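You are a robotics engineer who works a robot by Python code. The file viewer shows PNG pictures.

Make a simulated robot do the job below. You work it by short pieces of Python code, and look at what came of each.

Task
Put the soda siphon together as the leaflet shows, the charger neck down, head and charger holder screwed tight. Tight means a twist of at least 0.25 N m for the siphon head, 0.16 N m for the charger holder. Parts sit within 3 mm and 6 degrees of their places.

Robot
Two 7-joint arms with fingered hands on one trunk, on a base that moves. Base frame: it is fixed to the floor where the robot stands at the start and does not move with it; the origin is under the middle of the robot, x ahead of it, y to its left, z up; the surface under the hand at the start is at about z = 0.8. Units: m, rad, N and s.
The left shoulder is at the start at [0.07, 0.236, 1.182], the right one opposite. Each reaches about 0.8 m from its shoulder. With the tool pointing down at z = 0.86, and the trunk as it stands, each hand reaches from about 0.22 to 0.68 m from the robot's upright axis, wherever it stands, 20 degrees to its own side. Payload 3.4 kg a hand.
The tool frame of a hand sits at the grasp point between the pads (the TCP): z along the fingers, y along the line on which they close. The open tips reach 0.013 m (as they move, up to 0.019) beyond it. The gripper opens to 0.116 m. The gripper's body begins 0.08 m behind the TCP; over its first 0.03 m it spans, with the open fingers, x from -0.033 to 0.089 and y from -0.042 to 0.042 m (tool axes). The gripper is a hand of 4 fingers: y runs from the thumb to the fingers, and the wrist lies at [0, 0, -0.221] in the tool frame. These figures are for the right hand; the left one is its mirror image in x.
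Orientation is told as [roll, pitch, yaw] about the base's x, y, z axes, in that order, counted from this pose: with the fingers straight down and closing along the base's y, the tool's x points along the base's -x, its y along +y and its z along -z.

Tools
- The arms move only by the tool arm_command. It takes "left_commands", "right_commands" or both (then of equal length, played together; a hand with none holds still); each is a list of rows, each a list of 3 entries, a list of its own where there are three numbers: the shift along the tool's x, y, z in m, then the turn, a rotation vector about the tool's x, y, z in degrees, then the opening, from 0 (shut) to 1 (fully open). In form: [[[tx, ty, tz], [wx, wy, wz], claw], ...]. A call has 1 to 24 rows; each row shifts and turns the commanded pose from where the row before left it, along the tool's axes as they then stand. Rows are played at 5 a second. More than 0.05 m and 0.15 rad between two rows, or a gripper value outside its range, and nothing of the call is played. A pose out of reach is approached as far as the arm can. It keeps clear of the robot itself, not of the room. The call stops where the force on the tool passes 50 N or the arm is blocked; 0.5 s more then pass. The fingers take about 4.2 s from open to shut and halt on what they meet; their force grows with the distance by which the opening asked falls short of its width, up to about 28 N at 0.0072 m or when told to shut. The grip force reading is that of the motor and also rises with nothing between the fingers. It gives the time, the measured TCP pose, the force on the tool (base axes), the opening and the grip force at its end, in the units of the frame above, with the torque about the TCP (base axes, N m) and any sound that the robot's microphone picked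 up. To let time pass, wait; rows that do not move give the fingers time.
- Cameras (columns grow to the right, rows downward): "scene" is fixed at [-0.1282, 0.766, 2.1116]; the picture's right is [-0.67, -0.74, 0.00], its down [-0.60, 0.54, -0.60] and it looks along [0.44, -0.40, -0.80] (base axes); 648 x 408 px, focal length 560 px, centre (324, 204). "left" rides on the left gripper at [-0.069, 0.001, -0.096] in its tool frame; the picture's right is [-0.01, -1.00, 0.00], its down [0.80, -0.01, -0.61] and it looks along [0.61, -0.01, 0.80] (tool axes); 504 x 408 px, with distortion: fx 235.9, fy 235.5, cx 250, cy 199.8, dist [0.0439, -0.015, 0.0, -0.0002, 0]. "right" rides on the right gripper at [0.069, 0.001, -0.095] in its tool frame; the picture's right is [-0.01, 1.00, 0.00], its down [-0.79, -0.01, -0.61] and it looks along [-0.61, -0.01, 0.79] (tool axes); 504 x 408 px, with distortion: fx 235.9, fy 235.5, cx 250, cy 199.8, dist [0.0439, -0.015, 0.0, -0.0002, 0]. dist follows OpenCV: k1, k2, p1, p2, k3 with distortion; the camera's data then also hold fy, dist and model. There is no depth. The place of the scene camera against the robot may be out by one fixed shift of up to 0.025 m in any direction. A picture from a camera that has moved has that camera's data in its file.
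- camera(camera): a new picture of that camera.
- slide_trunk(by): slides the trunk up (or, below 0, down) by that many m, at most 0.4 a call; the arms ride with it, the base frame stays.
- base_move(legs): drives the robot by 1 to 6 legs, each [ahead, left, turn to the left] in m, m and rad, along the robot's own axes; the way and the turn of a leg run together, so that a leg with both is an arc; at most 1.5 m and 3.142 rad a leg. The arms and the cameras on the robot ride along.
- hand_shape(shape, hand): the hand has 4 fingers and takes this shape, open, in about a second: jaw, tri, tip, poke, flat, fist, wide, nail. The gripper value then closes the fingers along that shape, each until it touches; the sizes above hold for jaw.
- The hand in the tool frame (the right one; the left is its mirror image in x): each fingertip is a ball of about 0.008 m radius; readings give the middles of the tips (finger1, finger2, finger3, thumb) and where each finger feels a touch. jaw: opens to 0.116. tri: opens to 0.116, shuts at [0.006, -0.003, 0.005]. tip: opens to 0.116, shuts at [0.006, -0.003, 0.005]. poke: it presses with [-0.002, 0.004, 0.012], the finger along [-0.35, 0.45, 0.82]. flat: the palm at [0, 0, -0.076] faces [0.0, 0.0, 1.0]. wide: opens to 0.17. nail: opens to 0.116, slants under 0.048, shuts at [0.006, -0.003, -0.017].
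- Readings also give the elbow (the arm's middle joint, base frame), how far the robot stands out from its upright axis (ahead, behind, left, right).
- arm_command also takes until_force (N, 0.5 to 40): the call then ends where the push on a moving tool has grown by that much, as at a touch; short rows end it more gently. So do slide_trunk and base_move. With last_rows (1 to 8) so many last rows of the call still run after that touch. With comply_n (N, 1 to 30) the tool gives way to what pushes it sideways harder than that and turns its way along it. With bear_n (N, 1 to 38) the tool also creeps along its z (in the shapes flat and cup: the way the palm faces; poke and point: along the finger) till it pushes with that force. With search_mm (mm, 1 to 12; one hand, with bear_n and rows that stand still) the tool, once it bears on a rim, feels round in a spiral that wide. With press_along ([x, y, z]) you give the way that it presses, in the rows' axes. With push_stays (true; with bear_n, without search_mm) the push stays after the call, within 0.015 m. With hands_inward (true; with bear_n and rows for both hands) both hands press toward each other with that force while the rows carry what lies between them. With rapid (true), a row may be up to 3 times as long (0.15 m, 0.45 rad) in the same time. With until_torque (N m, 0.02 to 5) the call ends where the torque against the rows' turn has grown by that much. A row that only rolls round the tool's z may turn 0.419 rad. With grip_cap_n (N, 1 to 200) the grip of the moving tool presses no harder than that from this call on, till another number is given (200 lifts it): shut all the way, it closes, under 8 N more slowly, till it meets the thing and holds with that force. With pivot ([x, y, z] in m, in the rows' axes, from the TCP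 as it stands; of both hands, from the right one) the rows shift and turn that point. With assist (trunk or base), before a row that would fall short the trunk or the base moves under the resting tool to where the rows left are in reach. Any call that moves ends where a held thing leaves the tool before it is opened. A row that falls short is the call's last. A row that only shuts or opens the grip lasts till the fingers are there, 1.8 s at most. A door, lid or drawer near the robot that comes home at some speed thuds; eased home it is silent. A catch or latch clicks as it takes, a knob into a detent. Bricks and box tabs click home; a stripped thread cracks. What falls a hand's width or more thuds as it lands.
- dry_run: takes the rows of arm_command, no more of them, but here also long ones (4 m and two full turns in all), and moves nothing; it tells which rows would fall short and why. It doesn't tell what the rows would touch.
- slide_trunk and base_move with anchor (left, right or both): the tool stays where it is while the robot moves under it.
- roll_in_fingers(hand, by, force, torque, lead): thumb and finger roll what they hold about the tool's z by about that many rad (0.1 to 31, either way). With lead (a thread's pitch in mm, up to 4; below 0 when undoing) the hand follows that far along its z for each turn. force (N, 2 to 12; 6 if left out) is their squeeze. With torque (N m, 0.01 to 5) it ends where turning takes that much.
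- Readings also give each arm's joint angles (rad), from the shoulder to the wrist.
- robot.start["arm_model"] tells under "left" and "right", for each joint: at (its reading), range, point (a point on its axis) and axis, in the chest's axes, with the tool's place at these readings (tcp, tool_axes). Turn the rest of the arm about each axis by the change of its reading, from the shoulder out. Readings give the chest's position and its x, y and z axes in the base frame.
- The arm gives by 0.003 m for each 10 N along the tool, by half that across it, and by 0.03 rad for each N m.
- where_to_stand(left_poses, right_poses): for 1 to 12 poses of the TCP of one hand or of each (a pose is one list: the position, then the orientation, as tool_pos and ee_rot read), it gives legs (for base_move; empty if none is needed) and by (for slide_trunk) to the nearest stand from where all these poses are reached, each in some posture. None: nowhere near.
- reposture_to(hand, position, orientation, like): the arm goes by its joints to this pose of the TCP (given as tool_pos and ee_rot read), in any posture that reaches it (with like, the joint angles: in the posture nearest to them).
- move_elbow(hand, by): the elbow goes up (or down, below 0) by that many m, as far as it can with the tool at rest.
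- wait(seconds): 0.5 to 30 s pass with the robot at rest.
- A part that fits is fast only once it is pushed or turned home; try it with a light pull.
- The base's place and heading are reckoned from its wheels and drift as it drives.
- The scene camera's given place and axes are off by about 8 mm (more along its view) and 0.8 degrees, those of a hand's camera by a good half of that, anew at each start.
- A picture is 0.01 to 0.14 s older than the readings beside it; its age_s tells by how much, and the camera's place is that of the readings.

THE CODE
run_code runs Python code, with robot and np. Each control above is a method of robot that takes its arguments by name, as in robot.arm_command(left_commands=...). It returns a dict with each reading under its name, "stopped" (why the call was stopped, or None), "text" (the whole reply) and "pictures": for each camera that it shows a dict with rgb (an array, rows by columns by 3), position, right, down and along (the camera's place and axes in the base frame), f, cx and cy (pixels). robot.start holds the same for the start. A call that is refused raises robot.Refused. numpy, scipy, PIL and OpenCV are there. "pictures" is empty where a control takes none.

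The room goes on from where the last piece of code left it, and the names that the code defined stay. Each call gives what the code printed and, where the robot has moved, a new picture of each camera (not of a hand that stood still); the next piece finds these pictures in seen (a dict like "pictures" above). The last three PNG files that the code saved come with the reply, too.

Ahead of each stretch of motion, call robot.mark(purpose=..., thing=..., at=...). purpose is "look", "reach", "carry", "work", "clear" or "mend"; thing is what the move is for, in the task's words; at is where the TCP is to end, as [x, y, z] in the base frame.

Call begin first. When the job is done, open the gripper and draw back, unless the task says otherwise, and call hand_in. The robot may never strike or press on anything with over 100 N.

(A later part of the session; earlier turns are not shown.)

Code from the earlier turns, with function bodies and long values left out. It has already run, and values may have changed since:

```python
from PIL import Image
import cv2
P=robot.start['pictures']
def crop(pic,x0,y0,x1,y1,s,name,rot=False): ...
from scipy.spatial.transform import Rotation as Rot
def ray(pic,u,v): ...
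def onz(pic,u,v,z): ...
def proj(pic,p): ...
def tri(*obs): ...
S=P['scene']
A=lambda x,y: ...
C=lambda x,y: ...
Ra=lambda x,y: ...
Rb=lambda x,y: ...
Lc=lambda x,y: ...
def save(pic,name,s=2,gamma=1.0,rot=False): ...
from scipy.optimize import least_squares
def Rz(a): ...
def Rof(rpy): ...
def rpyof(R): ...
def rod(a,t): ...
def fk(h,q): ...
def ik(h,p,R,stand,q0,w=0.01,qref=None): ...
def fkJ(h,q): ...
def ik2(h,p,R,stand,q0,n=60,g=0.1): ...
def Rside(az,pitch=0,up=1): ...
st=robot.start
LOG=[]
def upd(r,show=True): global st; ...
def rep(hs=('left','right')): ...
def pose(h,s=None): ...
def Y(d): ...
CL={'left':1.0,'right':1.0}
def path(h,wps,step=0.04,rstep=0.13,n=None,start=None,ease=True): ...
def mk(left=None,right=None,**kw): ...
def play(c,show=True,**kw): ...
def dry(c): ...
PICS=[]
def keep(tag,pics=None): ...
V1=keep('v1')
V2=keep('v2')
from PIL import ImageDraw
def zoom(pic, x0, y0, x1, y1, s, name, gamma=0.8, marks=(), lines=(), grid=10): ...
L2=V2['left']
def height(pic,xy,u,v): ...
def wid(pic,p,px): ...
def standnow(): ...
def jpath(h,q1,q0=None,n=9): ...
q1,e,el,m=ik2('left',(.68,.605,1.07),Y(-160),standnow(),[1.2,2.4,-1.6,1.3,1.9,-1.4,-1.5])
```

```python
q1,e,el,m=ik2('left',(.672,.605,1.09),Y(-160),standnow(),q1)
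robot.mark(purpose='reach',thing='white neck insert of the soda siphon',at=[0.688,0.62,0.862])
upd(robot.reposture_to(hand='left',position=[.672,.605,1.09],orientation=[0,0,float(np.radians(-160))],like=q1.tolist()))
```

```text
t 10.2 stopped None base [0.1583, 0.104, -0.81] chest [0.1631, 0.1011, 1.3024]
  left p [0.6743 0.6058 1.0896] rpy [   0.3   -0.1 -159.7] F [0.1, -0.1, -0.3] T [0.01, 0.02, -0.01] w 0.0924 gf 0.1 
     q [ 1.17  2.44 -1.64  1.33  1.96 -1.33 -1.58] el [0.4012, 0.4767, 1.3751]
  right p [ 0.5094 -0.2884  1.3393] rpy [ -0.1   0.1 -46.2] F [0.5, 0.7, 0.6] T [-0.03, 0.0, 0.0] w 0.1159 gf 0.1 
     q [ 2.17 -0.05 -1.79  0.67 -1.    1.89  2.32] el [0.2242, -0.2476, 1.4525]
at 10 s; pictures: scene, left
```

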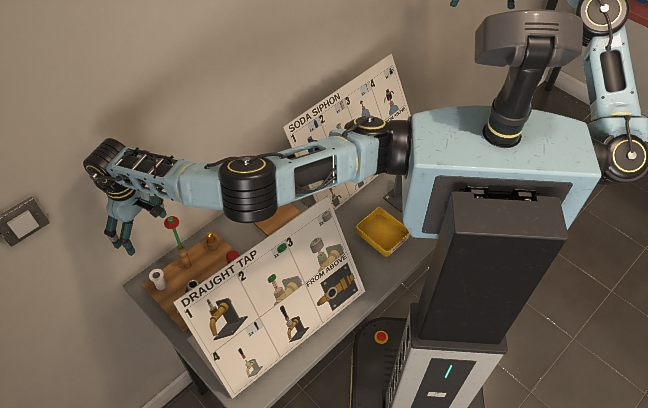

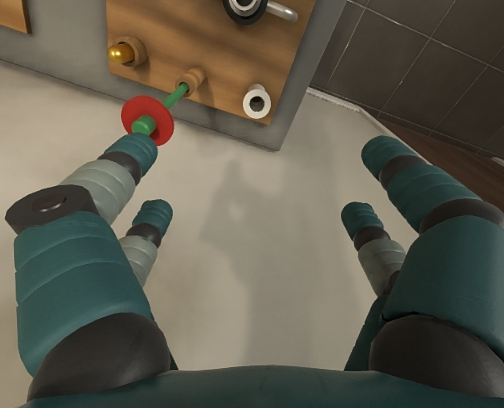

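```python
V3=keep('v3');L3=V3['left']
zoom(L3,100,0,320,160,6,'a.png')
zoom(L3,230,75,290,130,16,'b.png')
print(onz(L3,330,99,0),onz(L3,358,110,0),onz(L3,279,151,.797),onz(L3,20,65,.797))
```

```text
[0.7568 1.0373 0.    ] [0.7533 1.1912 0.    ] [0.7626 0.6946 0.797 ] [0.7755 0.2941 0.797 ]
at 10 s; pictures: a.png, b.png
```

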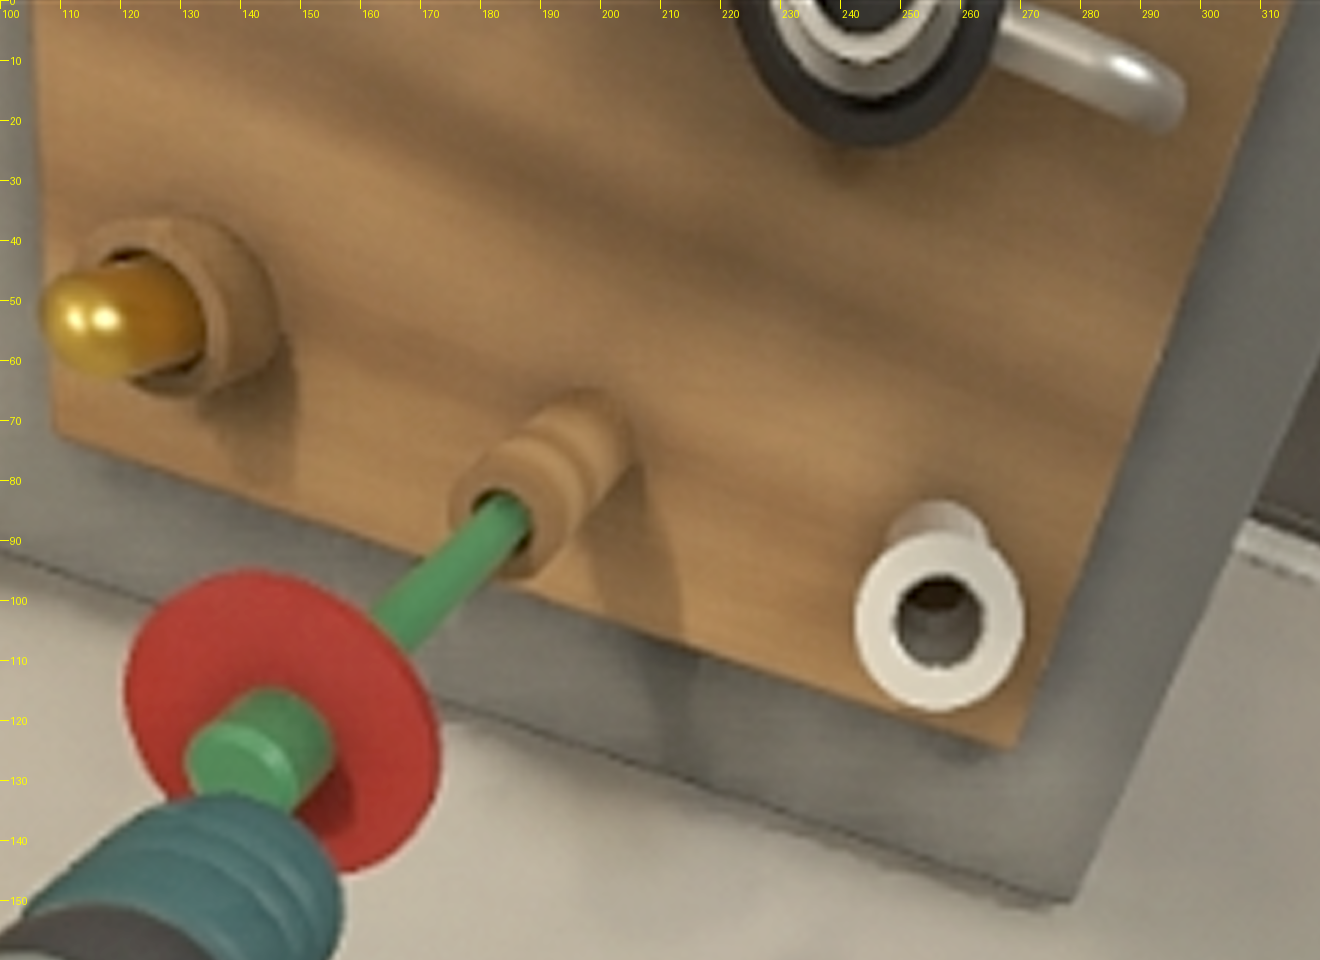

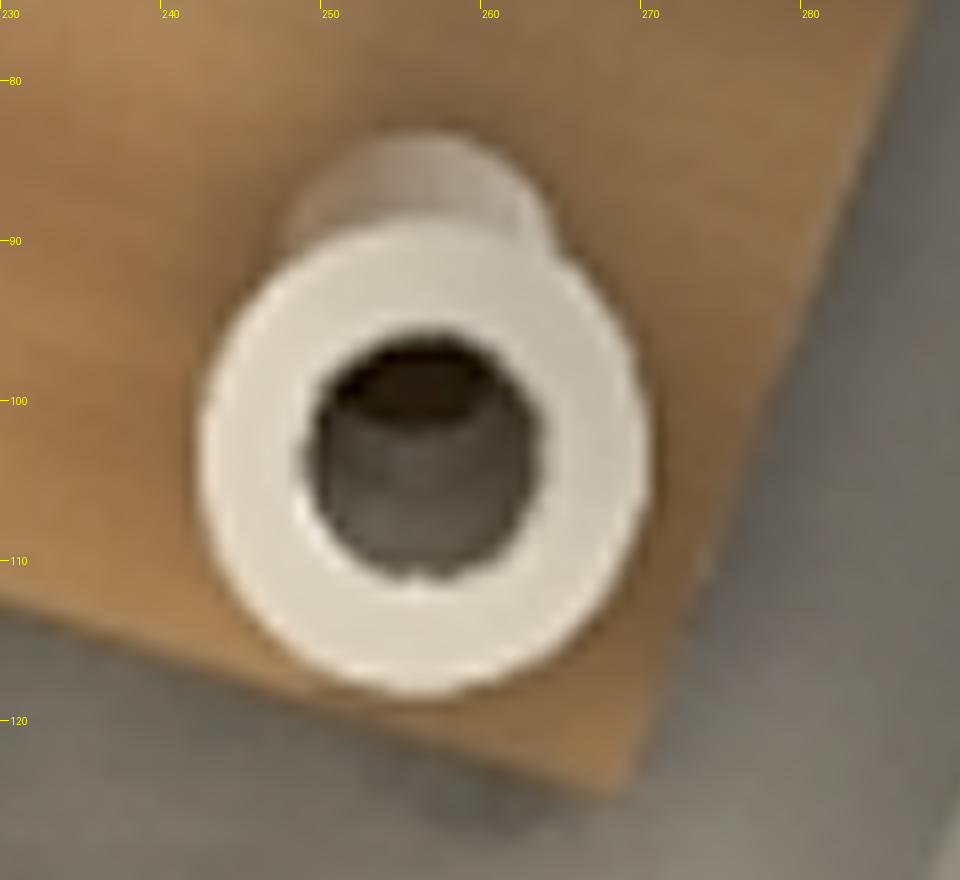

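```python
from scipy.ndimage import map_coordinates
def circ(c,r,a0=0,a1=360,n=73):
    a=np.radians(np.linspace(a0,a1,n));return np.array(c)+r*np.c_[np.cos(a),np.sin(a),0*a]
def pc(pic,c,r,a0=0,a1=360): return [proj(pic,p) for p in circ(c,r,a0,a1)]
def fitcirc(pic,c,r,a0=0,a1=360,w=2.5,fixr=False,it=3):
    c=np.array(c,float);img=pic['rgb'].astype(float)
    for k in range(it):
        E=[]
        for a in np.radians(np.linspace(a0,a1,60,endpoint=False)):
            e=np.array([np.cos(a),np.sin(a),0]);u=proj(pic,c+r*e);tg=proj(pic,c+r*e+1e-4*np.array([-e[1],e[0],0]))-u
            n=np.array([tg[1],-tg[0]]);n/=np.linalg.norm(n)
            s=np.arange(-w-.5,w+.51,.1);xy=u+s[:,None]*n
            if xy.min()<1 or xy[:,0].max()>img.shape[1]-2 or xy[:,1].max()>img.shape[0]-2: continue
            v=np.stack([map_coordinates(img[...,j],[xy[:,1],xy[:,0]],order=1) for j in range(3)],1)
            g=np.linalg.norm(v[10:]-v[:-10],axis=1);ss=s[5:-5];i=g.argmax();m=(abs(ss-ss[i])<1.2);ww=np.maximum(g-.5*g[i],0)*m
            if g[i]>4: E.append(u+n*(ww@ss/ww.sum()))
        Q=np.array([onz(pic,*e,c[2])[:2] for e in E])
        f=lambda x:np.linalg.norm(Q-x[:2],axis=1)-(r if fixr else x[2])
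        o=least_squares(f,[c[0],c[1],r],loss='cauchy',f_scale=2e-4);c[:2]=o.x[:2];r=r if fixr else o.x[2];w=max(1.5,w*.6)
    return c,r,proj(pic,c),np.median(abs(o.fun))
p,e=tri((L2,218.1,206),(L3,256.5,103.6));print(p,e)
for L,uv in ((L2,(218.1,206)),(L3,(256.5,103.6))):
    c=onz(L,*uv,p[2]);print(fitcirc(L,c,.0095),fitcirc(L,c,.0185))
print('riser top',tri((L2,195.8,232),(L3,139.7,129)),'corner',tri((L2,184.8,92.4),(L3,109,71.5)),'chg',tri((L2,204.7,124),(L3,115.3,53.3)))
robot.mark(purpose='reach',thing='white neck insert of the soda siphon',at=[0.688,0.62,0.862])
c=mk(left=[((.683,.622,1.04),Y(-160),.65),((.686,.621,.92),Y(-160),.45)]);dry(c)
```

```text
[0.6869 0.6196 0.8607] [0.0008, 0.0008]
(array([0.6877, 0.6203, 0.8607]), np.float64(0.009675152881756448), array([218.0868, 206.148 ]), np.float64(0.00015149363648928656)) (array([0.6877, 0.6205, 0.8607]), np.float64(0.018396185201517985), array([218.0878, 206.2124]), np.float64(0.00021572160151538122))
(array([0.6863, 0.6196, 0.8607]), np.float64(0.009795936833463165), array([256.4754, 103.7349]), np.float64(9.917241822063848e-05)) (array([0.6866, 0.6197, 0.8607]), np.float64(0.018558605786799853), array([256.4462, 104.0273]), np.float64(9.01000087975886e-05))
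riser top (array([0.6917, 0.5307, 1.0254]), [0.0009, 0.0009]) corner (array([0.7369, 0.4122, 0.7997]), [0.0004, 0.0004]) chg (array([0.6952, 0.4455, 0.8607]), [0.0012, 0.0012])
dry: every row is in reach
left fingertips at the last pose, as now bent (base frame): [[0.684, 0.564, 0.915], [0.72, 0.577, 0.915], [0.683, 0.678, 0.916], [0.648, 0.665, 0.916]]
at 10 s; pictures: scene
```

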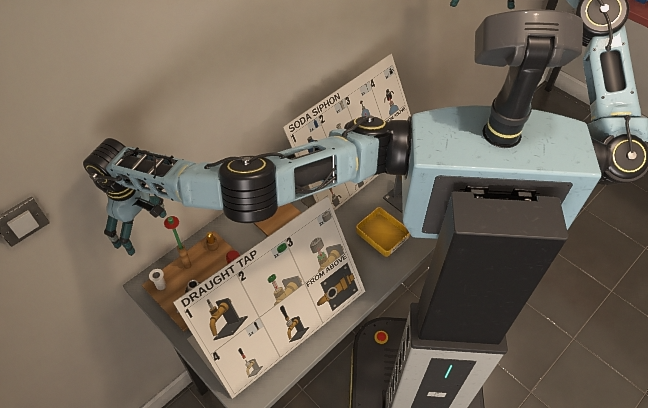

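```python
w1=((.684,.632,1.045),Y(-176),.5)
CL['left']=.5
rows=path('left',[w1],n=7)+path('left',[((.685,.630,.96),Y(-176),.45),((.686,.622,.92),Y(-176),.45)],start=(np.array(w1[0]),w1[1]),step=.022)
play({'left_commands':rows});print(st['left_fingertips'])
```

```text
t 14.1 stopped None base [0.1583, 0.104, -0.81] chest [0.1634, 0.1013, 1.3024]
  left p [0.6834 0.6212 0.9204] rpy [  -0.3    0.  -176.2] F [-0.2, -0.1, 0.6] T [0.02, 0.03, -0.01] w 0.0526 gf 0.1 
     q [ 1.6   2.21 -2.18  1.02  1.88 -1.07 -1.96] el [0.45, 0.4763, 1.2834]
  extra {"left joints allow a turn about the tool's z of": [1.047, -5.236]}
[[-0.0194, 0.0339, 0.0054], [0.0186, 0.0336, 0.0045], [0.0193, -0.0341, 0.0052], [-0.0188, -0.0337, 0.004]]
at 14 s; pictures: scene, left
```

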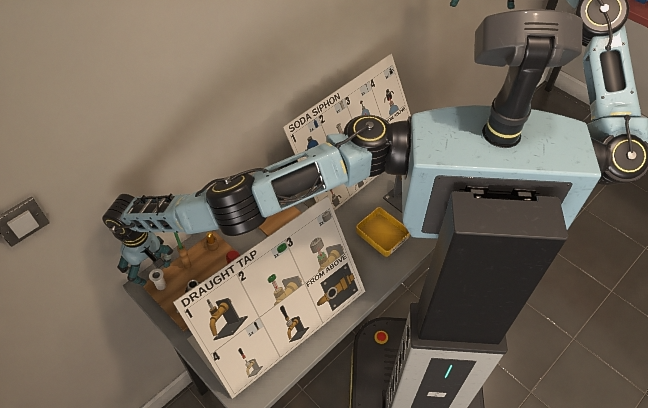

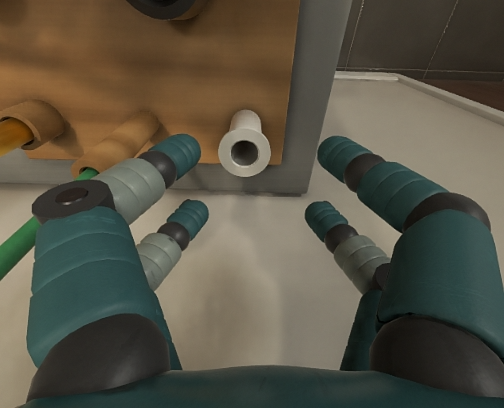

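```python
V4=keep('v4');L4=V4['left']
c=onz(L4,244.5,153,.8607);a=fitcirc(L4,c,.0097);b=fitcirc(L4,c,.0185);print(a,b)
print(tri((L2,218.09,206.17),(L3,256.46,103.85),(L4,*a[2])))
p,R=pose('left');tips=[p+R@np.array(t) for t in st['left_fingertips']]
def sph(pic,c,r):
    v=c-pic['position'];D=np.linalg.norm(v);v/=D;e1=np.cross(v,[0.1,.2,1]);e1/=np.linalg.norm(e1);e2=np.cross(v,e1)
    return [proj(pic,pic['position']+v+np.tan(np.arcsin(r/D))*(np.cos(t)*e1+np.sin(t)*e2)) for t in np.linspace(0,2*np.pi,50)]
zoom(L4,140,95,370,245,6,'a.png',marks=[proj(L4,t) for t in tips],lines=[sph(L4,t,.008) for t in tips]+[pc(L4,a[0],a[1]),pc(L4,b[0],b[1]),pc(L4,[*a[0][:2],.802],.0135)])
print(R.T@(L4['position']-p))
```

```text
(array([0.6914, 0.6187, 0.8607]), np.float64(0.010040184748061858), array([244.0717, 153.0471]), np.float64(7.730966196561623e-05)) (array([0.6919, 0.6187, 0.8607]), np.float64(0.019186985660192182), array([244.0548, 153.6754]), np.float64(0.00014963411192983958))
(array([0.6874, 0.6186, 0.8642]), [0.0009, 0.0019, 0.0021])
[-0.0691 -0.0002 -0.0974]
at 14 s; pictures: a.png
```

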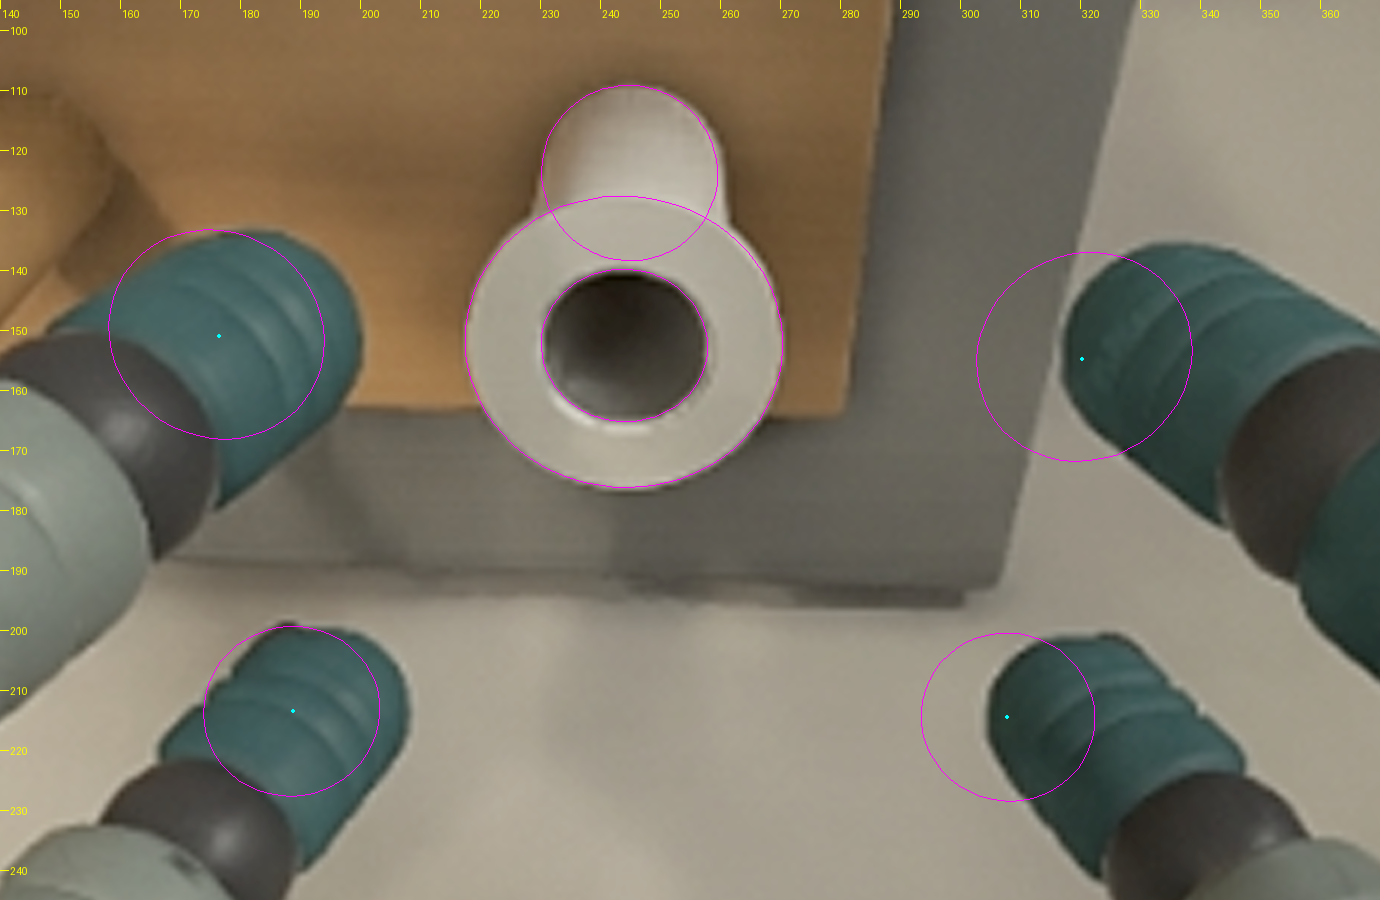

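```python
MNT={}
def camT(pic): return np.array(pic['position']),Rot.from_matrix(np.c_[pic['right'],pic['down'],pic['along']]).as_matrix()
for h in ('left','right'):
  for i in range(3):
    r=robot.camera(camera=h);pic=r['pictures'][h]
    if i==0: print([k for k in r])
    o,Rc=camT(pic)
    if h+'_tool_pos' in r:
        p,R=pose(h,r);print(h,p,np.degrees(r[h+'_ee_rot']),R.T@(o-p),Rot.from_matrix(R.T@Rc).as_rotvec(),o,r[h+'_joint angles'])
    else: print(o)
  p,R=pose(h,robot.start);o,Rc=camT(P[h]);print('start',R.T@(o-p),Rot.from_matrix(R.T@Rc).as_rotvec())
zoom(L4,0,0,340,210,4,'a.png',grid=20)
```

```text
['stopped', 'text', 'taken', 'pictures']
[0.6145 0.6163 1.0178]
[0.6145 0.6163 1.0178]
[0.6145 0.6163 1.0178]
start [-0.0697  0.0017 -0.0957] [-0.5079  0.512  -1.5181]
['stopped', 'text', 'taken', 'pictures']
[ 0.4634 -0.2382  1.4356]
[ 0.4634 -0.2382  1.4356]
[ 0.4634 -0.2382  1.4356]
start [ 0.0683 -0.0004 -0.0963] [-0.5075 -0.5132  1.5186]
at 14 s; pictures: a.png
```

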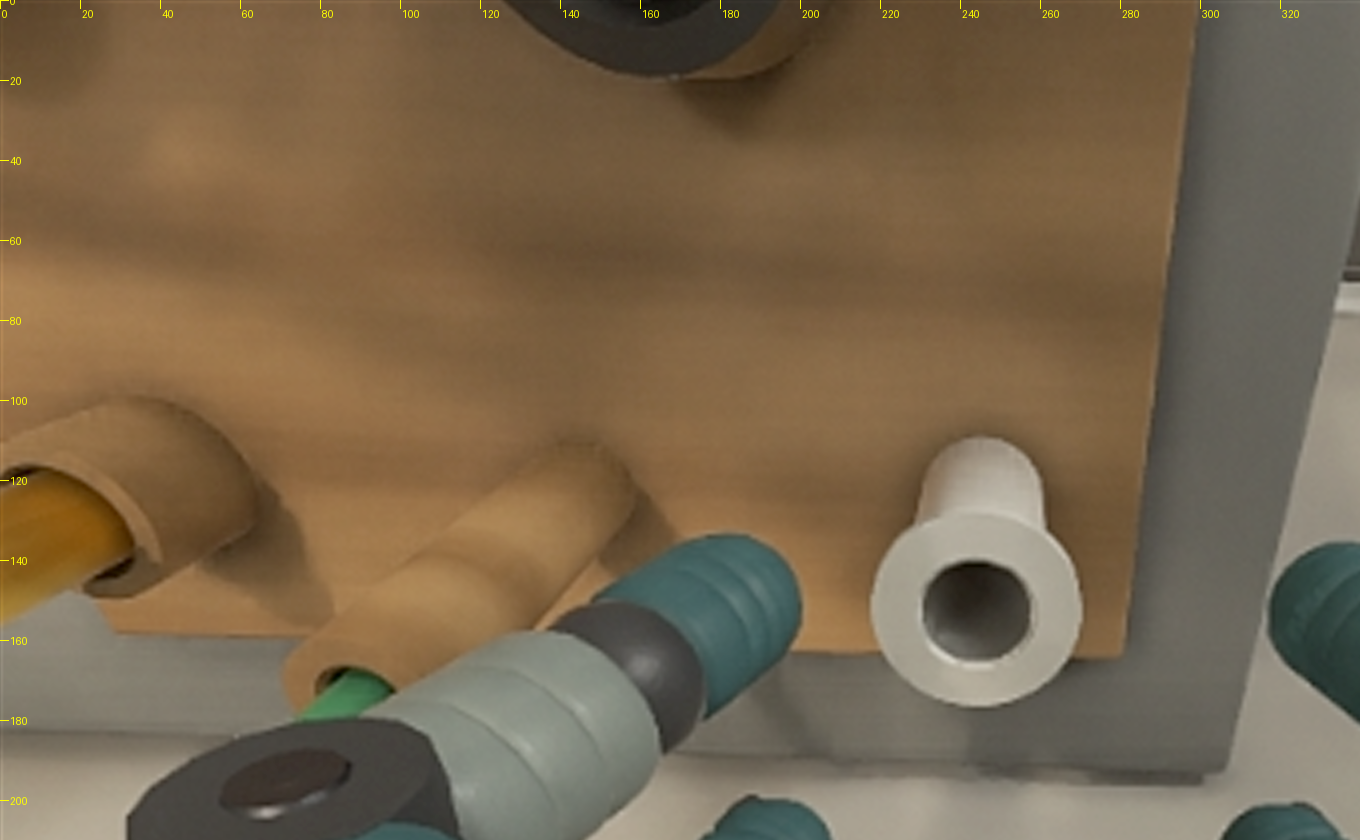

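```python
def nominal():
  for h in ('left','right'):
    ts=[];rs=[]
    for pics,s in [(P,robot.start)]+[(a[1],a[2]) for a in PICS]+[(r['pictures'],r) for r in LOG]:
        if h in pics:
            p,R=pose(h,s);o,Rc=camT(pics[h]);t=R.T@(o-p)
            if abs(np.linalg.norm(t)-.118)<.004: ts.append(t);rs.append(R.T@Rc)
    MNT[h]=(np.mean(ts,0),Rot.from_matrix(np.array(rs)).mean().as_matrix());print(h,len(ts),MNT[h][0],np.std(ts,0))
nominal()
DEL={'left':np.zeros(6),'right':np.zeros(6)}
def toolof(pic,h='left'):
    o,Rc=camT(pic);R=Rc@MNT[h][1].T;return o-R@MNT[h][0],R
def cal(pic,h='left',d=None,dv=None):
    d=DEL[h] if d is None else d;p,R=toolof(pic,h)
    if dv is not None: p=p+dv[:3];R=Rot.from_rotvec(dv[3:]).as_matrix()@R
    Rc=R@Rot.from_rotvec(d[3:]).as_matrix()@MNT[h][1]
    q=dict(pic);q.update(position=p+R@(MNT[h][0]+d[:3]),right=Rc[:,0],down=Rc[:,1],along=Rc[:,2],tp=p,tR=R);return q
VW={'L2':(L2,'left'),'L3':(L3,'left'),'L4':(L4,'left')}
OB=[('white','L2',218.09,206.17,.3),('white','L3',256.46,103.85,.3),('white','L4',244.06,153.3,.3),
('bc1','L2',184.8,92.4,.7),('bc1','L3',109,71.5,.8),('bc1','L4',29,158,.7),('bc2','L3',268.8,124.8,.5),('bc2','L4',280.4,164.3,.5),
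('tc','L2',192,211,.7),('tc','L3',278.3,150.7,.7),('tc','L4',306.5,192.8,.7),('rtop','L2',195.8,232,.5),('rtop','L3',139.7,129,.8),('chg','L2',204.7,124,.7),('chg','L3',115.3,53.3,.8)]
TIPOB=[('L4',-.019,.034,258.65,134.3),('L4',.019,.034,256.35,200.2)]
def bundle(verbose=True):
    names=sorted({o[0] for o in OB});vs=sorted({o[1] for o in OB})
    X0=np.concatenate([tri(*[(VW[o[1]][0],o[2],o[3]) for o in OB if o[0]==n])[0] for n in names])
    def f(x):
        d={'left':x[:6],'right':x[6:12]};dv=x[12:12+6*len(vs)].reshape(-1,6);X=x[12+6*len(vs):].reshape(-1,3)
        cams={v:cal(VW[v][0],VW[v][1],d[VW[v][1]],dv[i]) for i,v in enumerate(vs)}
        r=[(proj(cams[v],X[names.index(n)])-(u,w))/s for n,v,u,w,s in OB]
        for v,tx,ty,um,vt in TIPOB:
            c=cal(VW[v][0],VW[v][1],d[VW[v][1]]);a,b=[np.array(sph(c,c['tp']+c['tR']@np.array([tx,s*ty,.005]),.008)) for s in (1,-1)]
            if a[0,0]>b[0,0]: a,b=b,a
            r.append([((a[:,0].max()+b[:,0].min())/2-um)/.8,((a[:,1].min()+b[:,1].min())/2-vt)/2.])
        sg=np.r_[[.003]*3,[.006]*3]
        r+=[x[:6]/sg,x[6:12]/sg,(dv/np.r_[[.0007]*3,[.002]*3]).ravel()]
        return np.concatenate(r)
    o=least_squares(f,np.r_[DEL['left'],DEL['right'],np.zeros(6*len(vs)),X0],x_scale=1e-3,max_nfev=12)
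    cov=np.sqrt(np.diag(np.linalg.inv(o.jac.T@o.jac)));DEL['left']=o.x[:6];DEL['right']=o.x[6:12];k=12+6*len(vs)
    PT={n:o.x[k+3*i:k+3*i+3] for i,n in enumerate(names)}
    global DV;DV={v:o.x[12+6*i:18+6*i] for i,v in enumerate(vs)}
    print('cost',o.cost,'L',o.x[:6],cov[:6],'R',o.x[6:12],cov[6:12])
    if verbose:
        for i,n in enumerate(names): print(n,PT[n],cov[k+3*i:k+3*i+3])
        for v in vs: print(v,DV[v])
    return PT
PT=bundle();print(toolof(L4)[0],np.degrees(rpyof(toolof(L4)[1])),toolof(L3)[0],np.degrees(rpyof(toolof(L3)[1])))
for L in (L2,L3,L4): print(fitcirc(cal(L),PT['white'],.0185))
```

```text
left 5 [-0.0698  0.0007 -0.0969] [0.0017 0.0009 0.0007]
right 5 [ 0.0683  0.0005 -0.0962] [0.0001 0.0005 0.0003]
cost 5.246048707577442 L [ 0.0023  0.0037  0.002  -0.0041  0.0009 -0.005 ] [0.0012 0.0006 0.002  0.0033 0.0031 0.0046] R [ 0.  0. -0.  0.  0.  0.] [0.003 0.003 0.003 0.006 0.006 0.006]
bc1 [0.7398 0.4134 0.8089] [0.0012 0.0015 0.0026]
bc2 [0.7249 0.6514 0.8137] [0.0025 0.0013 0.0054]
chg [0.698  0.4454 0.8678] [0.0011 0.0013 0.0028]
rtop [0.6936 0.5292 1.0283] [0.0009 0.0009 0.0021]
tc [0.7661 0.6889 0.7992] [0.0024 0.0017 0.0043]
white [0.6888 0.6149 0.8692] [0.0011 0.0007 0.0026]
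L2 [-0.0004 -0.     -0.0002 -0.0002  0.0002  0.0011]
L3 [ 0.0007 -0.      0.0002 -0.0002 -0.0009  0.0004]
L4 [-0.0003  0.0001 -0.0001  0.      0.0005 -0.0008]
[0.6839 0.6221 0.9208] [  -0.3241   -0.0726 -176.1984] [0.6711 0.6057 1.0903] [   0.2796   -0.0841 -159.7056]
(array([0.6897, 0.6153, 0.8692]), np.float64(0.017949639659207973), array([218.1237, 206.2223]), np.float64(0.0002348931562752097))
(array([0.688 , 0.6151, 0.8692]), np.float64(0.017963571832481484), array([256.454 , 104.0191]), np.float64(8.532647334339935e-05))
(array([0.6895, 0.6148, 0.8692]), np.float64(0.017900650892853955), array([244.0185, 153.7443]), np.float64(0.00011812887117229262))
at 14 s; pictures: none, as the robot has not moved
```

```python
MNT['left']=(np.array([-.0692,.0008,-.0963]),MNT['left'][1]);MNT['right']=(np.array([.0686,.0007,-.0955]),MNT['right'][1]);PT=bundle(False);print(PT['white'])
def integ(pr,rows):
    p,R=pr
    for d,w,_ in rows: p=p+R@np.array(d);R=R@Rot.from_rotvec(np.radians(w)).as_matrix()
    return p,R
CMD={'left':integ((np.array([.672,.605,1.09]),Y(-160)),rows),'right':(np.array([.5098,-.288,1.339]),Rof([-.002,.002,np.radians(-46.3)]))}
print(CMD['left'][0],np.degrees(rpyof(CMD['left'][1])))
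_path=path
def path(h,wps,start=None,**kw): return _path(h,wps,start=start or CMD[h],**kw)
def play(c,show=True,**kw):
    N=len(next(iter(c.values())));k=int(np.ceil(N/24));m=int(np.ceil(N/k))
    for i in range(0,N,m):
        r=upd(robot.arm_command(**{a:b[i:i+m] for a,b in c.items()},**kw),False)
        for a,b in c.items():
            h=a.split('_')[0];CL[h]=b[i:i+m][-1][2];CMD[h]=integ(CMD[h],b[i:i+m]);p,R=pose(h)
            if r['stopped'] or np.linalg.norm(p-CMD[h][0])>.005 or Rot.from_matrix(R.T@CMD[h][1]).magnitude()>.03:
                print('resync',h,p-CMD[h][0],r['stopped']);CMD[h]=(p,R)
        if r['stopped']: break
    if show: rep([a.split('_')[0] for a in c])
    return r
def still(cl,n=1): return [[[0,0,0],[0,0,0],cl] for _ in range(n)]
robot.mark(purpose='reach',thing='white neck insert of the soda siphon',at=[0.689,0.615,0.867])
r=play(mk(left=[((.689,.615,.89),Y(-176),.4),((.689,.615,.867),Y(-176),.4)],step=.014))
```

```text
cost 5.266703156549211 L [ 0.002   0.0035  0.002  -0.0041  0.0012 -0.0051] [0.0012 0.0006 0.002  0.0033 0.0031 0.0046] R [ 0.  0.  0. -0.  0.  0.] [0.003 0.003 0.003 0.006 0.006 0.006]
[0.6886 0.615  0.8689]
[0.6838 0.6221 0.9205] [  -0.3071    0.0298 -176.2597]
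t 15.6 stopped None base [0.1583, 0.104, -0.81] chest [0.1633, 0.1012, 1.3024]
  left p [0.689  0.6146 0.8673] rpy [  -0.3    0.  -176.2] F [-0.3, -0.8, -0.1] T [0.0, -0.01, 0.0] w 0.0454 gf 0.1 
     q [ 1.84  2.14 -2.43  0.87  1.89 -1.   -2.  ] el [0.4692, 0.4643, 1.2463]
  extra {"left joints allow a turn about the tool's z of": [0.873, -5.061]}
at 16 s; pictures: scene, left
```

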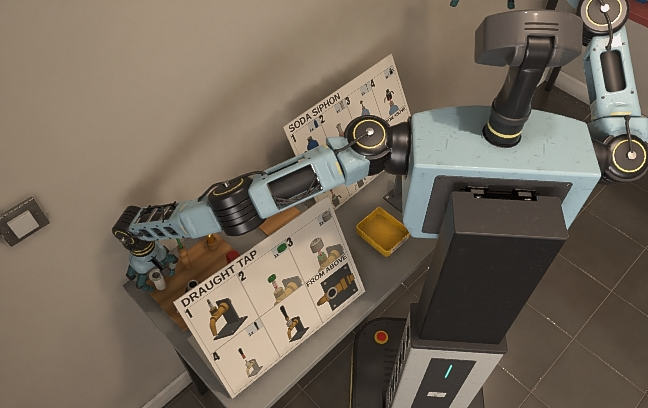

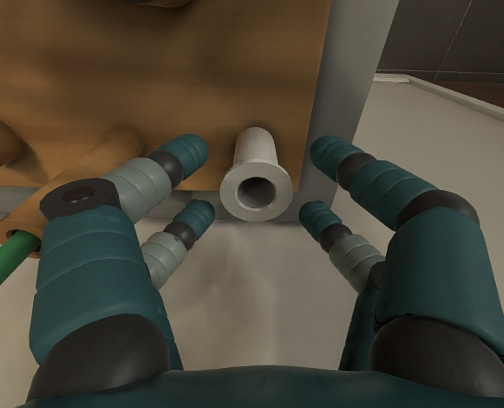

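```python
L5=keep('v5')['left'];VW['L5']=(L5,'left')
a=fitcirc(cal(L5),PT['white'],.018,w=4);b=fitcirc(cal(L5),a[0],.0095);print(a,b)
OB.append(('white','L5',*a[2],.3));PT=bundle()
c5=cal(L5,dv=DV['L5']);print(c5['tR'].T@(PT['white']-c5['tp']));a=fitcirc(c5,PT['white'],.018);print(a)
tips=[c5['tp']+c5['tR']@np.array(t) for t in st['left_fingertips']]
zoom(L5,140,95,370,245,6,'a.png',lines=[sph(c5,t,.008) for t in tips]+[pc(c5,a[0],a[1]),pc(c5,[*a[0][:2],.809],.013)])
```

```text
(array([0.6906, 0.6158, 0.8689]), np.float64(0.01791665529802507), array([255.9223, 194.1836]), np.float64(6.902037485245933e-05)) (array([0.6899, 0.6157, 0.8689]), np.float64(0.009397516038909837), array([255.8642, 192.9362]), np.float64(5.414589494479212e-05))
cost 6.506453306396925 L [ 0.002   0.0035  0.0025 -0.0041  0.0035 -0.005 ] [0.0012 0.0005 0.002  0.0031 0.0027 0.0046] R [ 0. -0. -0.  0. -0.  0.] [0.003 0.003 0.003 0.006 0.006 0.006]
bc1 [0.74   0.4144 0.8096] [0.0011 0.0013 0.0024]
bc2 [0.7248 0.6515 0.8152] [0.0025 0.0012 0.0052]
chg [0.698  0.4462 0.8682] [0.0011 0.0011 0.0027]
rtop [0.6934 0.5296 1.0285] [0.0009 0.0009 0.0021]
tc [0.7657 0.6887 0.8013] [0.0023 0.0016 0.004 ]
white [0.6886 0.6152 0.8706] [0.0011 0.0006 0.0023]
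L2 [-0.0003  0.0001 -0.0001  0.0002 -0.0002  0.0012]
L3 [ 0.0007  0.0001  0.0002 -0.0001 -0.0006  0.0005]
L4 [ 0.0001  0.0002  0.0002  0.0002  0.0004 -0.001 ]
L5 [-0.0005 -0.0004 -0.0004  0.     -0.     -0.    ]
[-0.0008  0.0009 -0.003 ]
(array([0.6887, 0.6152, 0.8706]), np.float64(0.01748455271749386), array([255.9262, 194.194 ]), np.float64(7.327394050372395e-05))
at 16 s; pictures: a.png
```

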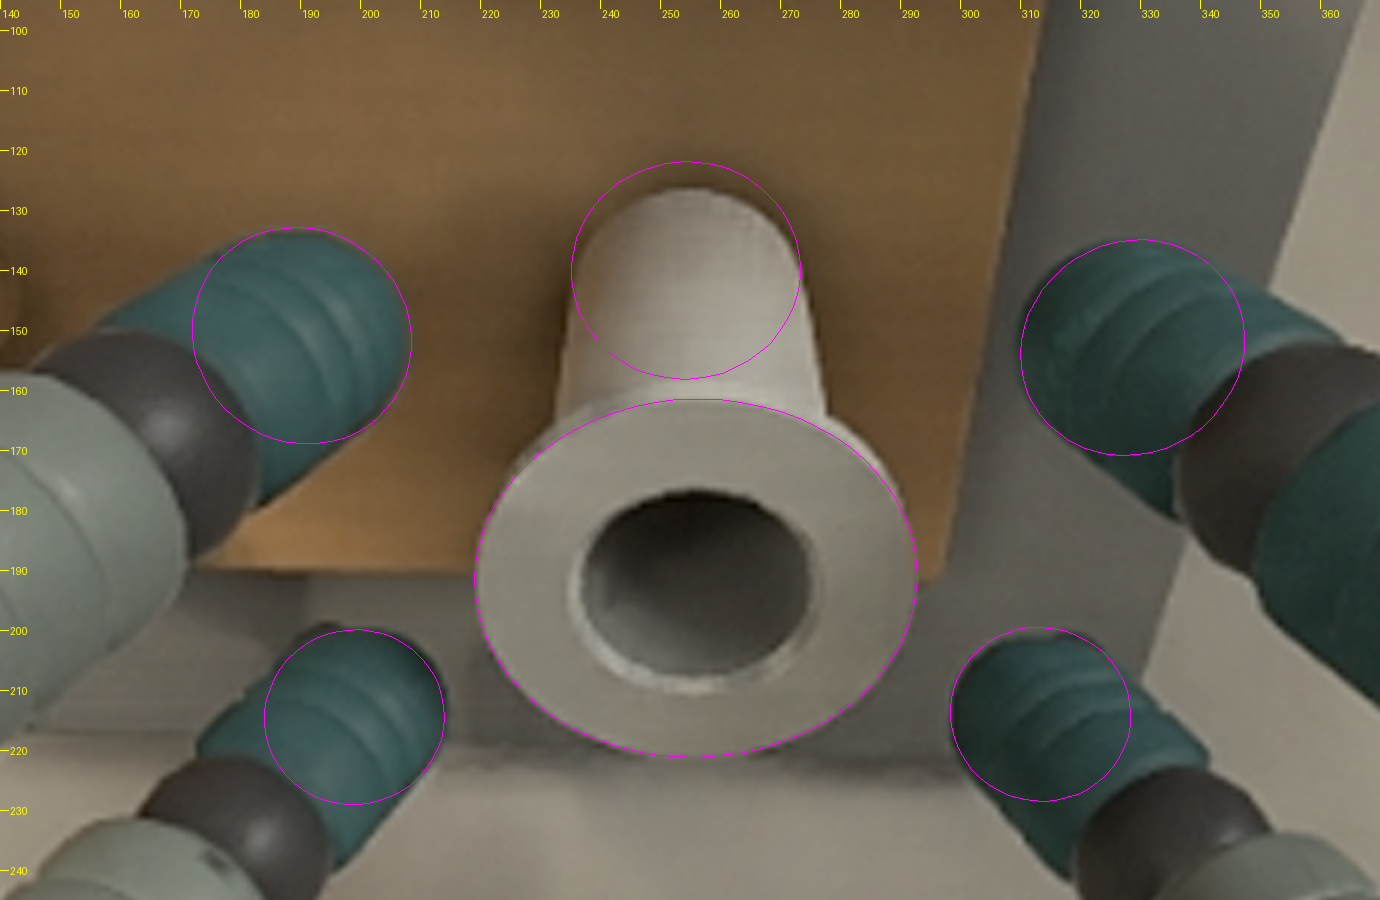

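```python
r=play({'left_commands':still(0,2)},grip_cap_n=8);print(r['text'])
```

```text
t 18.1 stopped None base [0.1583, 0.104, -0.81] chest [0.1635, 0.1012, 1.3024]
  left p [0.6894 0.6145 0.8672] rpy [  -0.3    0.  -176.2] F [0.3, 0.1, 0.3] T [0.02, 0.02, 0.01] w 0.0058 gf 5.7 
     q [ 1.84  2.14 -2.43  0.86  1.89 -1.   -2.  ] el [0.4692, 0.4643, 1.2463]
  extra {'left_mean force': [0.02, -0.1, -0.06], 'left_touch': [None, [0.013, 0.0077, -0.0038], [0.0135, -0.0085, -0.0062], None], 'right_mean force': [-0.11, -0.08, -0.12], "left joints allow a turn about the tool's z of": [0.873, -5.061]}
clock: 18.1
left_tool_pos: [0.6894, 0.6145, 0.8672]
left_ee_rot: [-0.006, 0.0, -3.076]
left_ft_force: [0.3, 0.1, 0.3]
left_mean force: [0.02, -0.1, -0.06]
left_wrist_torque: [0.02, 0.02, 0.01]
left_grip_width: 0.0058
left_grip_force: 5.7
left_shape: jaw
left_fingertips: [[-0.0185, 0.0078, 0.002], [0.0192, 0.0079, 0.0022], [0.0197, -0.0074, 0.0024], [-0.0191, -0.0056, 0.0027]]
left_touch: [-, [0.013, 0.0077, -0.0038], [0.0135, -0.0085, -0.0062], -]
left_joint angles: [1.845, 2.136, -2.431, 0.864, 1.887, -1.002, -1.997]
left_elbow: [0.4692, 0.4643, 1.2463]
right_tool_pos: [0.5095, -0.2882, 1.3394]
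right_ee_rot: [-0.002, 0.002, -0.807]
right_ft_force: [0.7, 0.2, 0.2]
right_mean force: [-0.11, -0.08, -0.12]
right_wrist_torque: [0.04, 0.02, -0.01]
right_grip_width: 0.1159
right_grip_force: 0.0
right_shape: jaw
right_fingertips: [[0.0194, 0.0654, 0.0054], [-0.0194, 0.0662, 0.0048], [-0.0186, -0.0663, 0.0049], [0.0189, -0.0658, 0.005]]
right_joint angles: [2.175, -0.049, -1.787, 0.675, -0.998, 1.892, 2.325]
right_elbow: [0.2223, -0.2521, 1.4492]
left joints allow a turn about the tool's z of: [0.873, -5.061]
trunk travel left (down, up): [-0.809, 0.131]
robot x, y, heading: [0.1583, 0.104, -0.81]
stands out: [0.572, 0.263, 0.793, 0.288]
chest position: [0.1635, 0.1012, 1.3024]
chest axes: [[0.691, -0.7229, -0.0013], [0.7229, 0.691, -0.0023], [0.0025, 0.0006, 1.0]]
at 18 s; pictures: scene, left
```

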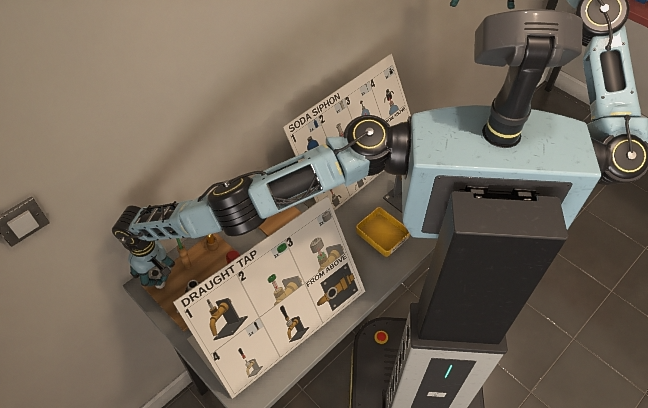

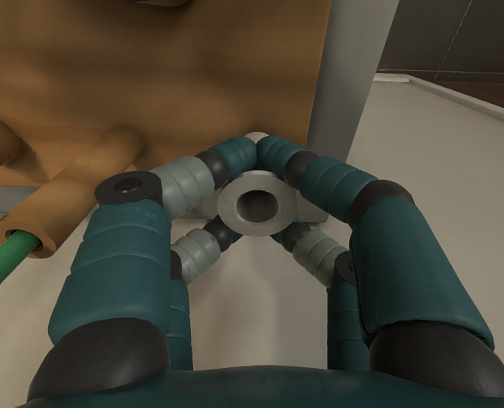

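```python
L6=keep('v6')['left'];c6=cal(L6)
def fitz(pic,uv,z,r,**kw):
    c=onz(pic,*uv,z)
    for i in range(3):
        c,rr,u,e=fitcirc(pic,c,r,**kw);c=pic['position']+(c-pic['position'])*r/rr
    return c,u,e
def intool(pic,c): return pic['tR'].T@(np.array(c)-pic['tp'])
a=fitz(c6,(257,206),.877,.0175,w=3);print(a,intool(c6,a[0]))
zoom(L6,190,110,330,250,8,'a.png',lines=[pc(c6,a[0],.0175),pc(c6,a[0]-[0,0,.056],.012)])
print(cal(L5)['tp'],height(c5,PT['white']-[.012,0,0],255,126.3),height(cal(L4),PT['white']-[.012,0,0],245,108.8))
R2=V2['right'];zoom(R2,160,0,300,70,8,'b.png')
for name,W in dict(a=[((.688,.618,.92),Y(-176)),((.67,.62,1.06),Y(-176)),((.63,.55,1.13),Y(-176)),((.66,.25,1.15),Y(-200)),((.58,-.05,1.15),Y(-230)),((.40,-.22,1.14),Y(-250))]).items():
    c=mk(left=W,step=.07,rstep=.14,n=24);print(name);dry(c)
```

```text
(array([0.6886, 0.6158, 0.8825]), array([257.1014, 208.2072]), np.float64(9.560325976147241e-05)) [-0.0018  0.0006 -0.0146]
[0.6899 0.6166 0.868 ] [0.6767 0.6145 0.8139] [0.6767 0.614  0.8129]
a
dry: left hand would fall short: row 7, 8, 9 (row 7: joint 2, 6 at its end (1 is at the shoulder); short by 0.033 m and 0.035 rad; another posture of the arm reaches the last pose; with assist the robot looks for a place from which the rows are in reach)
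left fingertips at the last pose, as now bent (base frame): [[0.386, -0.205, 1.138], [0.399, -0.241, 1.138], [0.413, -0.236, 1.137], [0.398, -0.201, 1.137]]
at 18 s; pictures: scene, a.png, b.png
```

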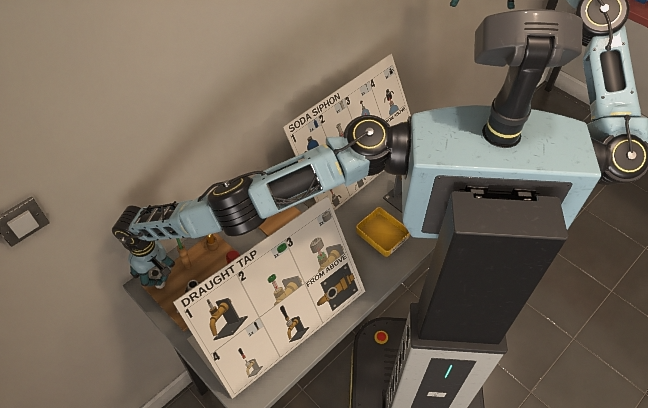

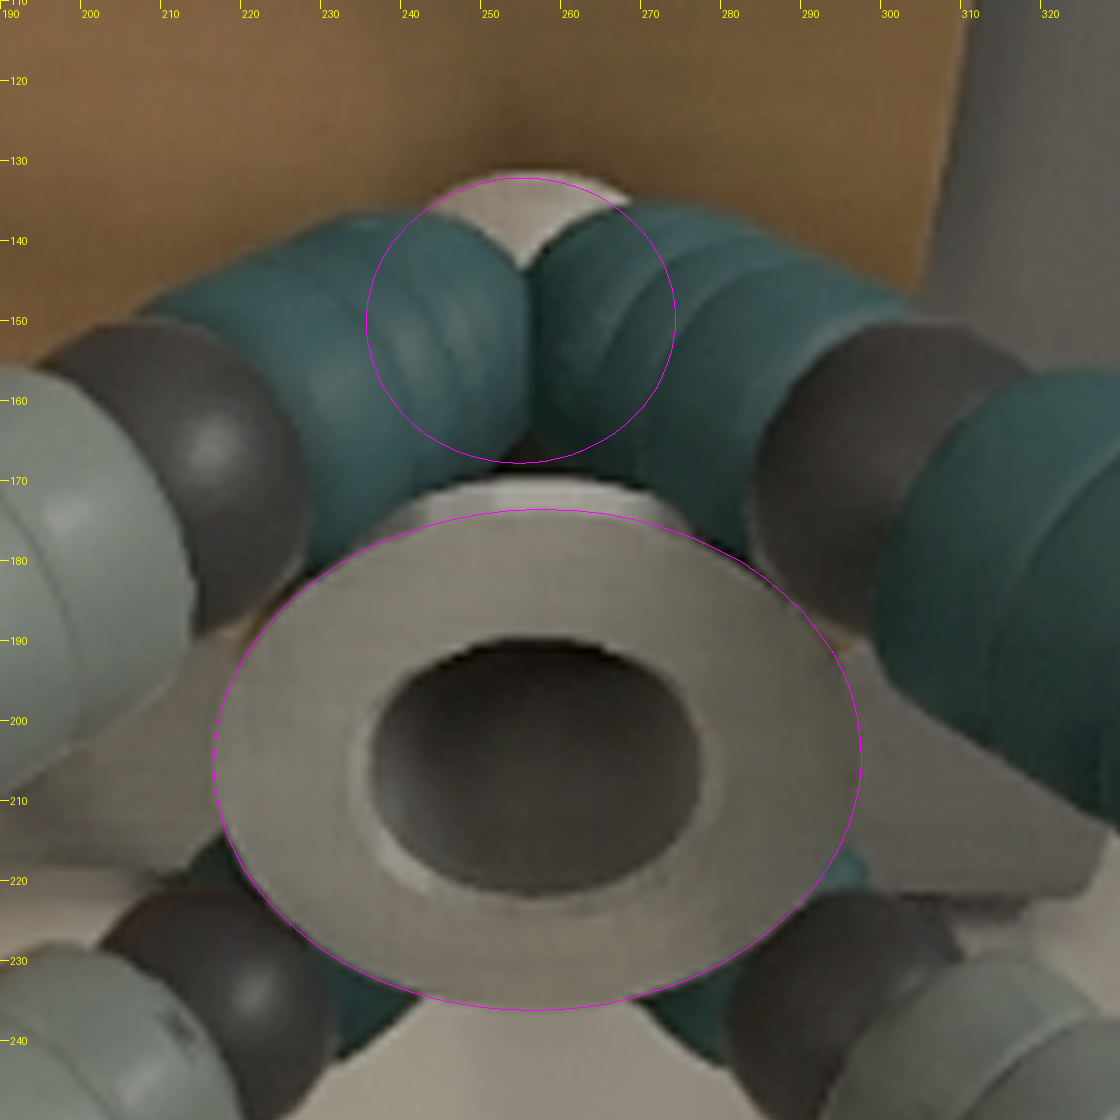

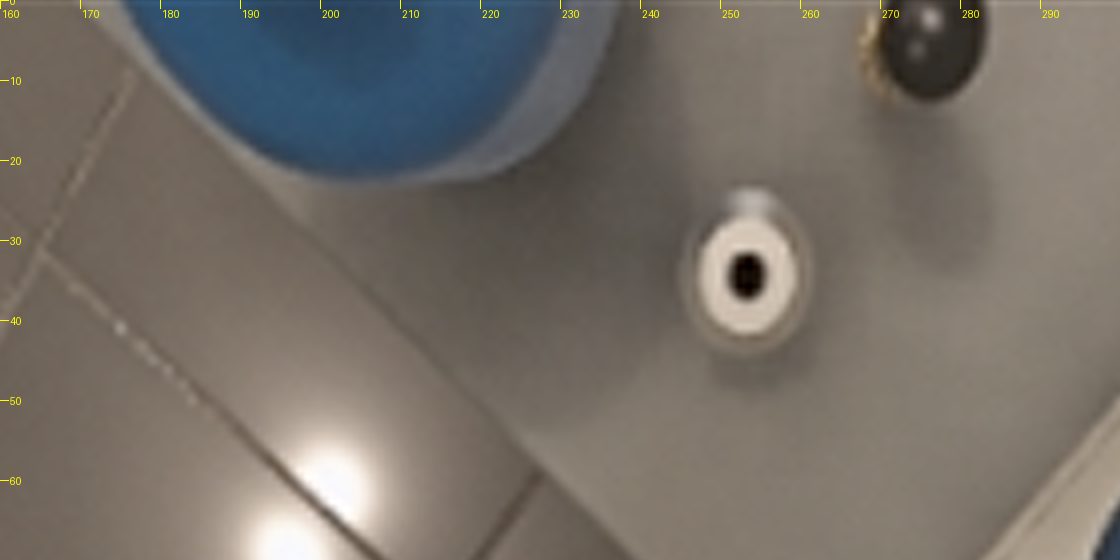

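```python
print('nut',onz(R2,253.3,34.3,.825),onz(S,*A(860,530),.825))
print('bottle base',[onz(R2,*uv,.802).round(3) for uv in [(219,22.3),(228,17.5),(234,10),(237,1)]])
print(fitcirc(R2,[.38,-.258,.802],.05,-35,30,w=4,fixr=True))
def drys(c):
    r=robot.dry_run(**c);return [l for l in r['text'].split('\n') if 'fingertips' not in l]
W1={'a':[((.688,.618,.93),Y(-176)),((.68,.62,1.04),Y(-176)),((.675,.55,1.10),Y(-176)),((.675,.35,1.10),Y(-180))],
    'b':[((.688,.618,.93),Y(-176)),((.66,.615,1.02),Y(-176)),((.63,.53,1.05),Y(-176)),((.66,.35,1.08),Y(-180))]}
for k,W in W1.items():
    c=mk(left=W);print(k,len(c['left_commands']),drys(c))
    c=mk(left=W+[((.66,.15,1.13),Y(-200)),((.56,-.06,1.15),Y(-215)),((.42,-.215,1.14),Y(-225))],n=24);print(drys(c))
WR=[((.33,-.37,1.24),Rside(np.radians(20),np.radians(70),-1)),((.255,-.31,1.03),Rside(np.radians(23),np.radians(20),-1))]
c=mk(right=WR);print(len(c['right_commands']));print(drys(mk(right=WR,n=24)))
```

```text
nut [ 0.4849 -0.2548  0.825 ] [ 0.4744 -0.2637  0.825 ]
bottle base [array([ 0.419, -0.29 ,  0.802]), array([ 0.428, -0.271,  0.802]), array([ 0.429, -0.254,  0.802]), array([ 0.424, -0.239,  0.802])]
(array([ 0.3792, -0.2602,  0.802 ]), 0.05, array([212.7118,  -9.3943]), np.float64(0.00013490136772201233))
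a 13 ['every row is in reach']
['every row is in reach']
b 12 ['left hand would fall short: row 9, 10, 11 (row 9: joint 2, 5 at its end (1 is at the shoulder); short by 0.04 m and 0.017 rad; another posture of the arm reaches the last pose; with assist the robot looks for a place from which the rows are in reach)']
['left hand would fall short: row 8, 9, 10, 11, 12, 13, 14, 15, 16, 17, 18, 19, 20, 21, 22, 23, 24 (row 8: joint 2, 5 at its end (1 is at the shoulder); short by 0.049 m and 0.035 rad; another posture of the arm reaches the last pose; with assist the robot looks for a place from which the rows are in reach)']
17
['every row is in reach']
at 18 s; pictures: scene
```

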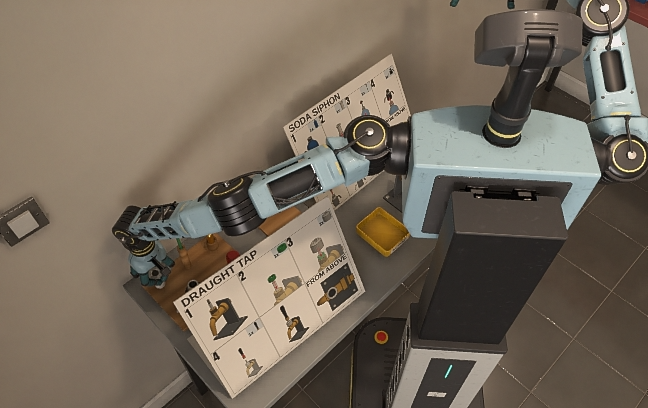

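```python
robot.mark(purpose='carry',thing='white neck insert of the soda siphon',at=[0.379,-0.26,1.03])
WL=[((.688,.619,.94),Y(-176)),((.68,.62,1.05),Y(-176)),((.675,.55,1.11),Y(-176)),((.675,.33,1.11),Y(-180))]
c=mk(left=WL,right=[((.33,-.35,1.2),Rside(np.radians(20),np.radians(65),-1))],step=.033)
d=drys(c);print(len(c['left_commands']),d)
if d==['every row is in reach']: play(c)
```

```text
17 ['every row is in reach']
t 22.9 stopped None base [0.1583, 0.104, -0.81] chest [0.1612, 0.1, 1.3023]
  left p [0.675  0.3293 1.1106] rpy [   0.2   -0.1 -179.9] F [0.6, -0.6, 0.4] T [0.02, 0.03, 0.01] w 0.0021 gf 8.5 
     q [ 1.04  2.44 -1.27  2.18  1.87 -1.29 -1.  ] el [0.4107, 0.467, 1.4046]
  right p [ 0.3282 -0.3516  1.201 ] rpy [  0.2 -24.9  20.1] F [0.5, -0.4, 0.2] T [0.01, -0.04, -0.03] w 0.1159 gf 0.0 
     q [ 1.96  1.21 -1.68  2.05 -1.2   1.32  1.26] el [-0.0581, -0.3676, 1.3485]
  extra {'left_touch': [None, [0.0156, 0.0058, -0.002], None, None], "left joints allow a turn about the tool's z of": [1.92, -4.014], "right joints allow a turn about the tool's z of": [1.745, -4.189]}
at 23 s; pictures: scene, right, left
```

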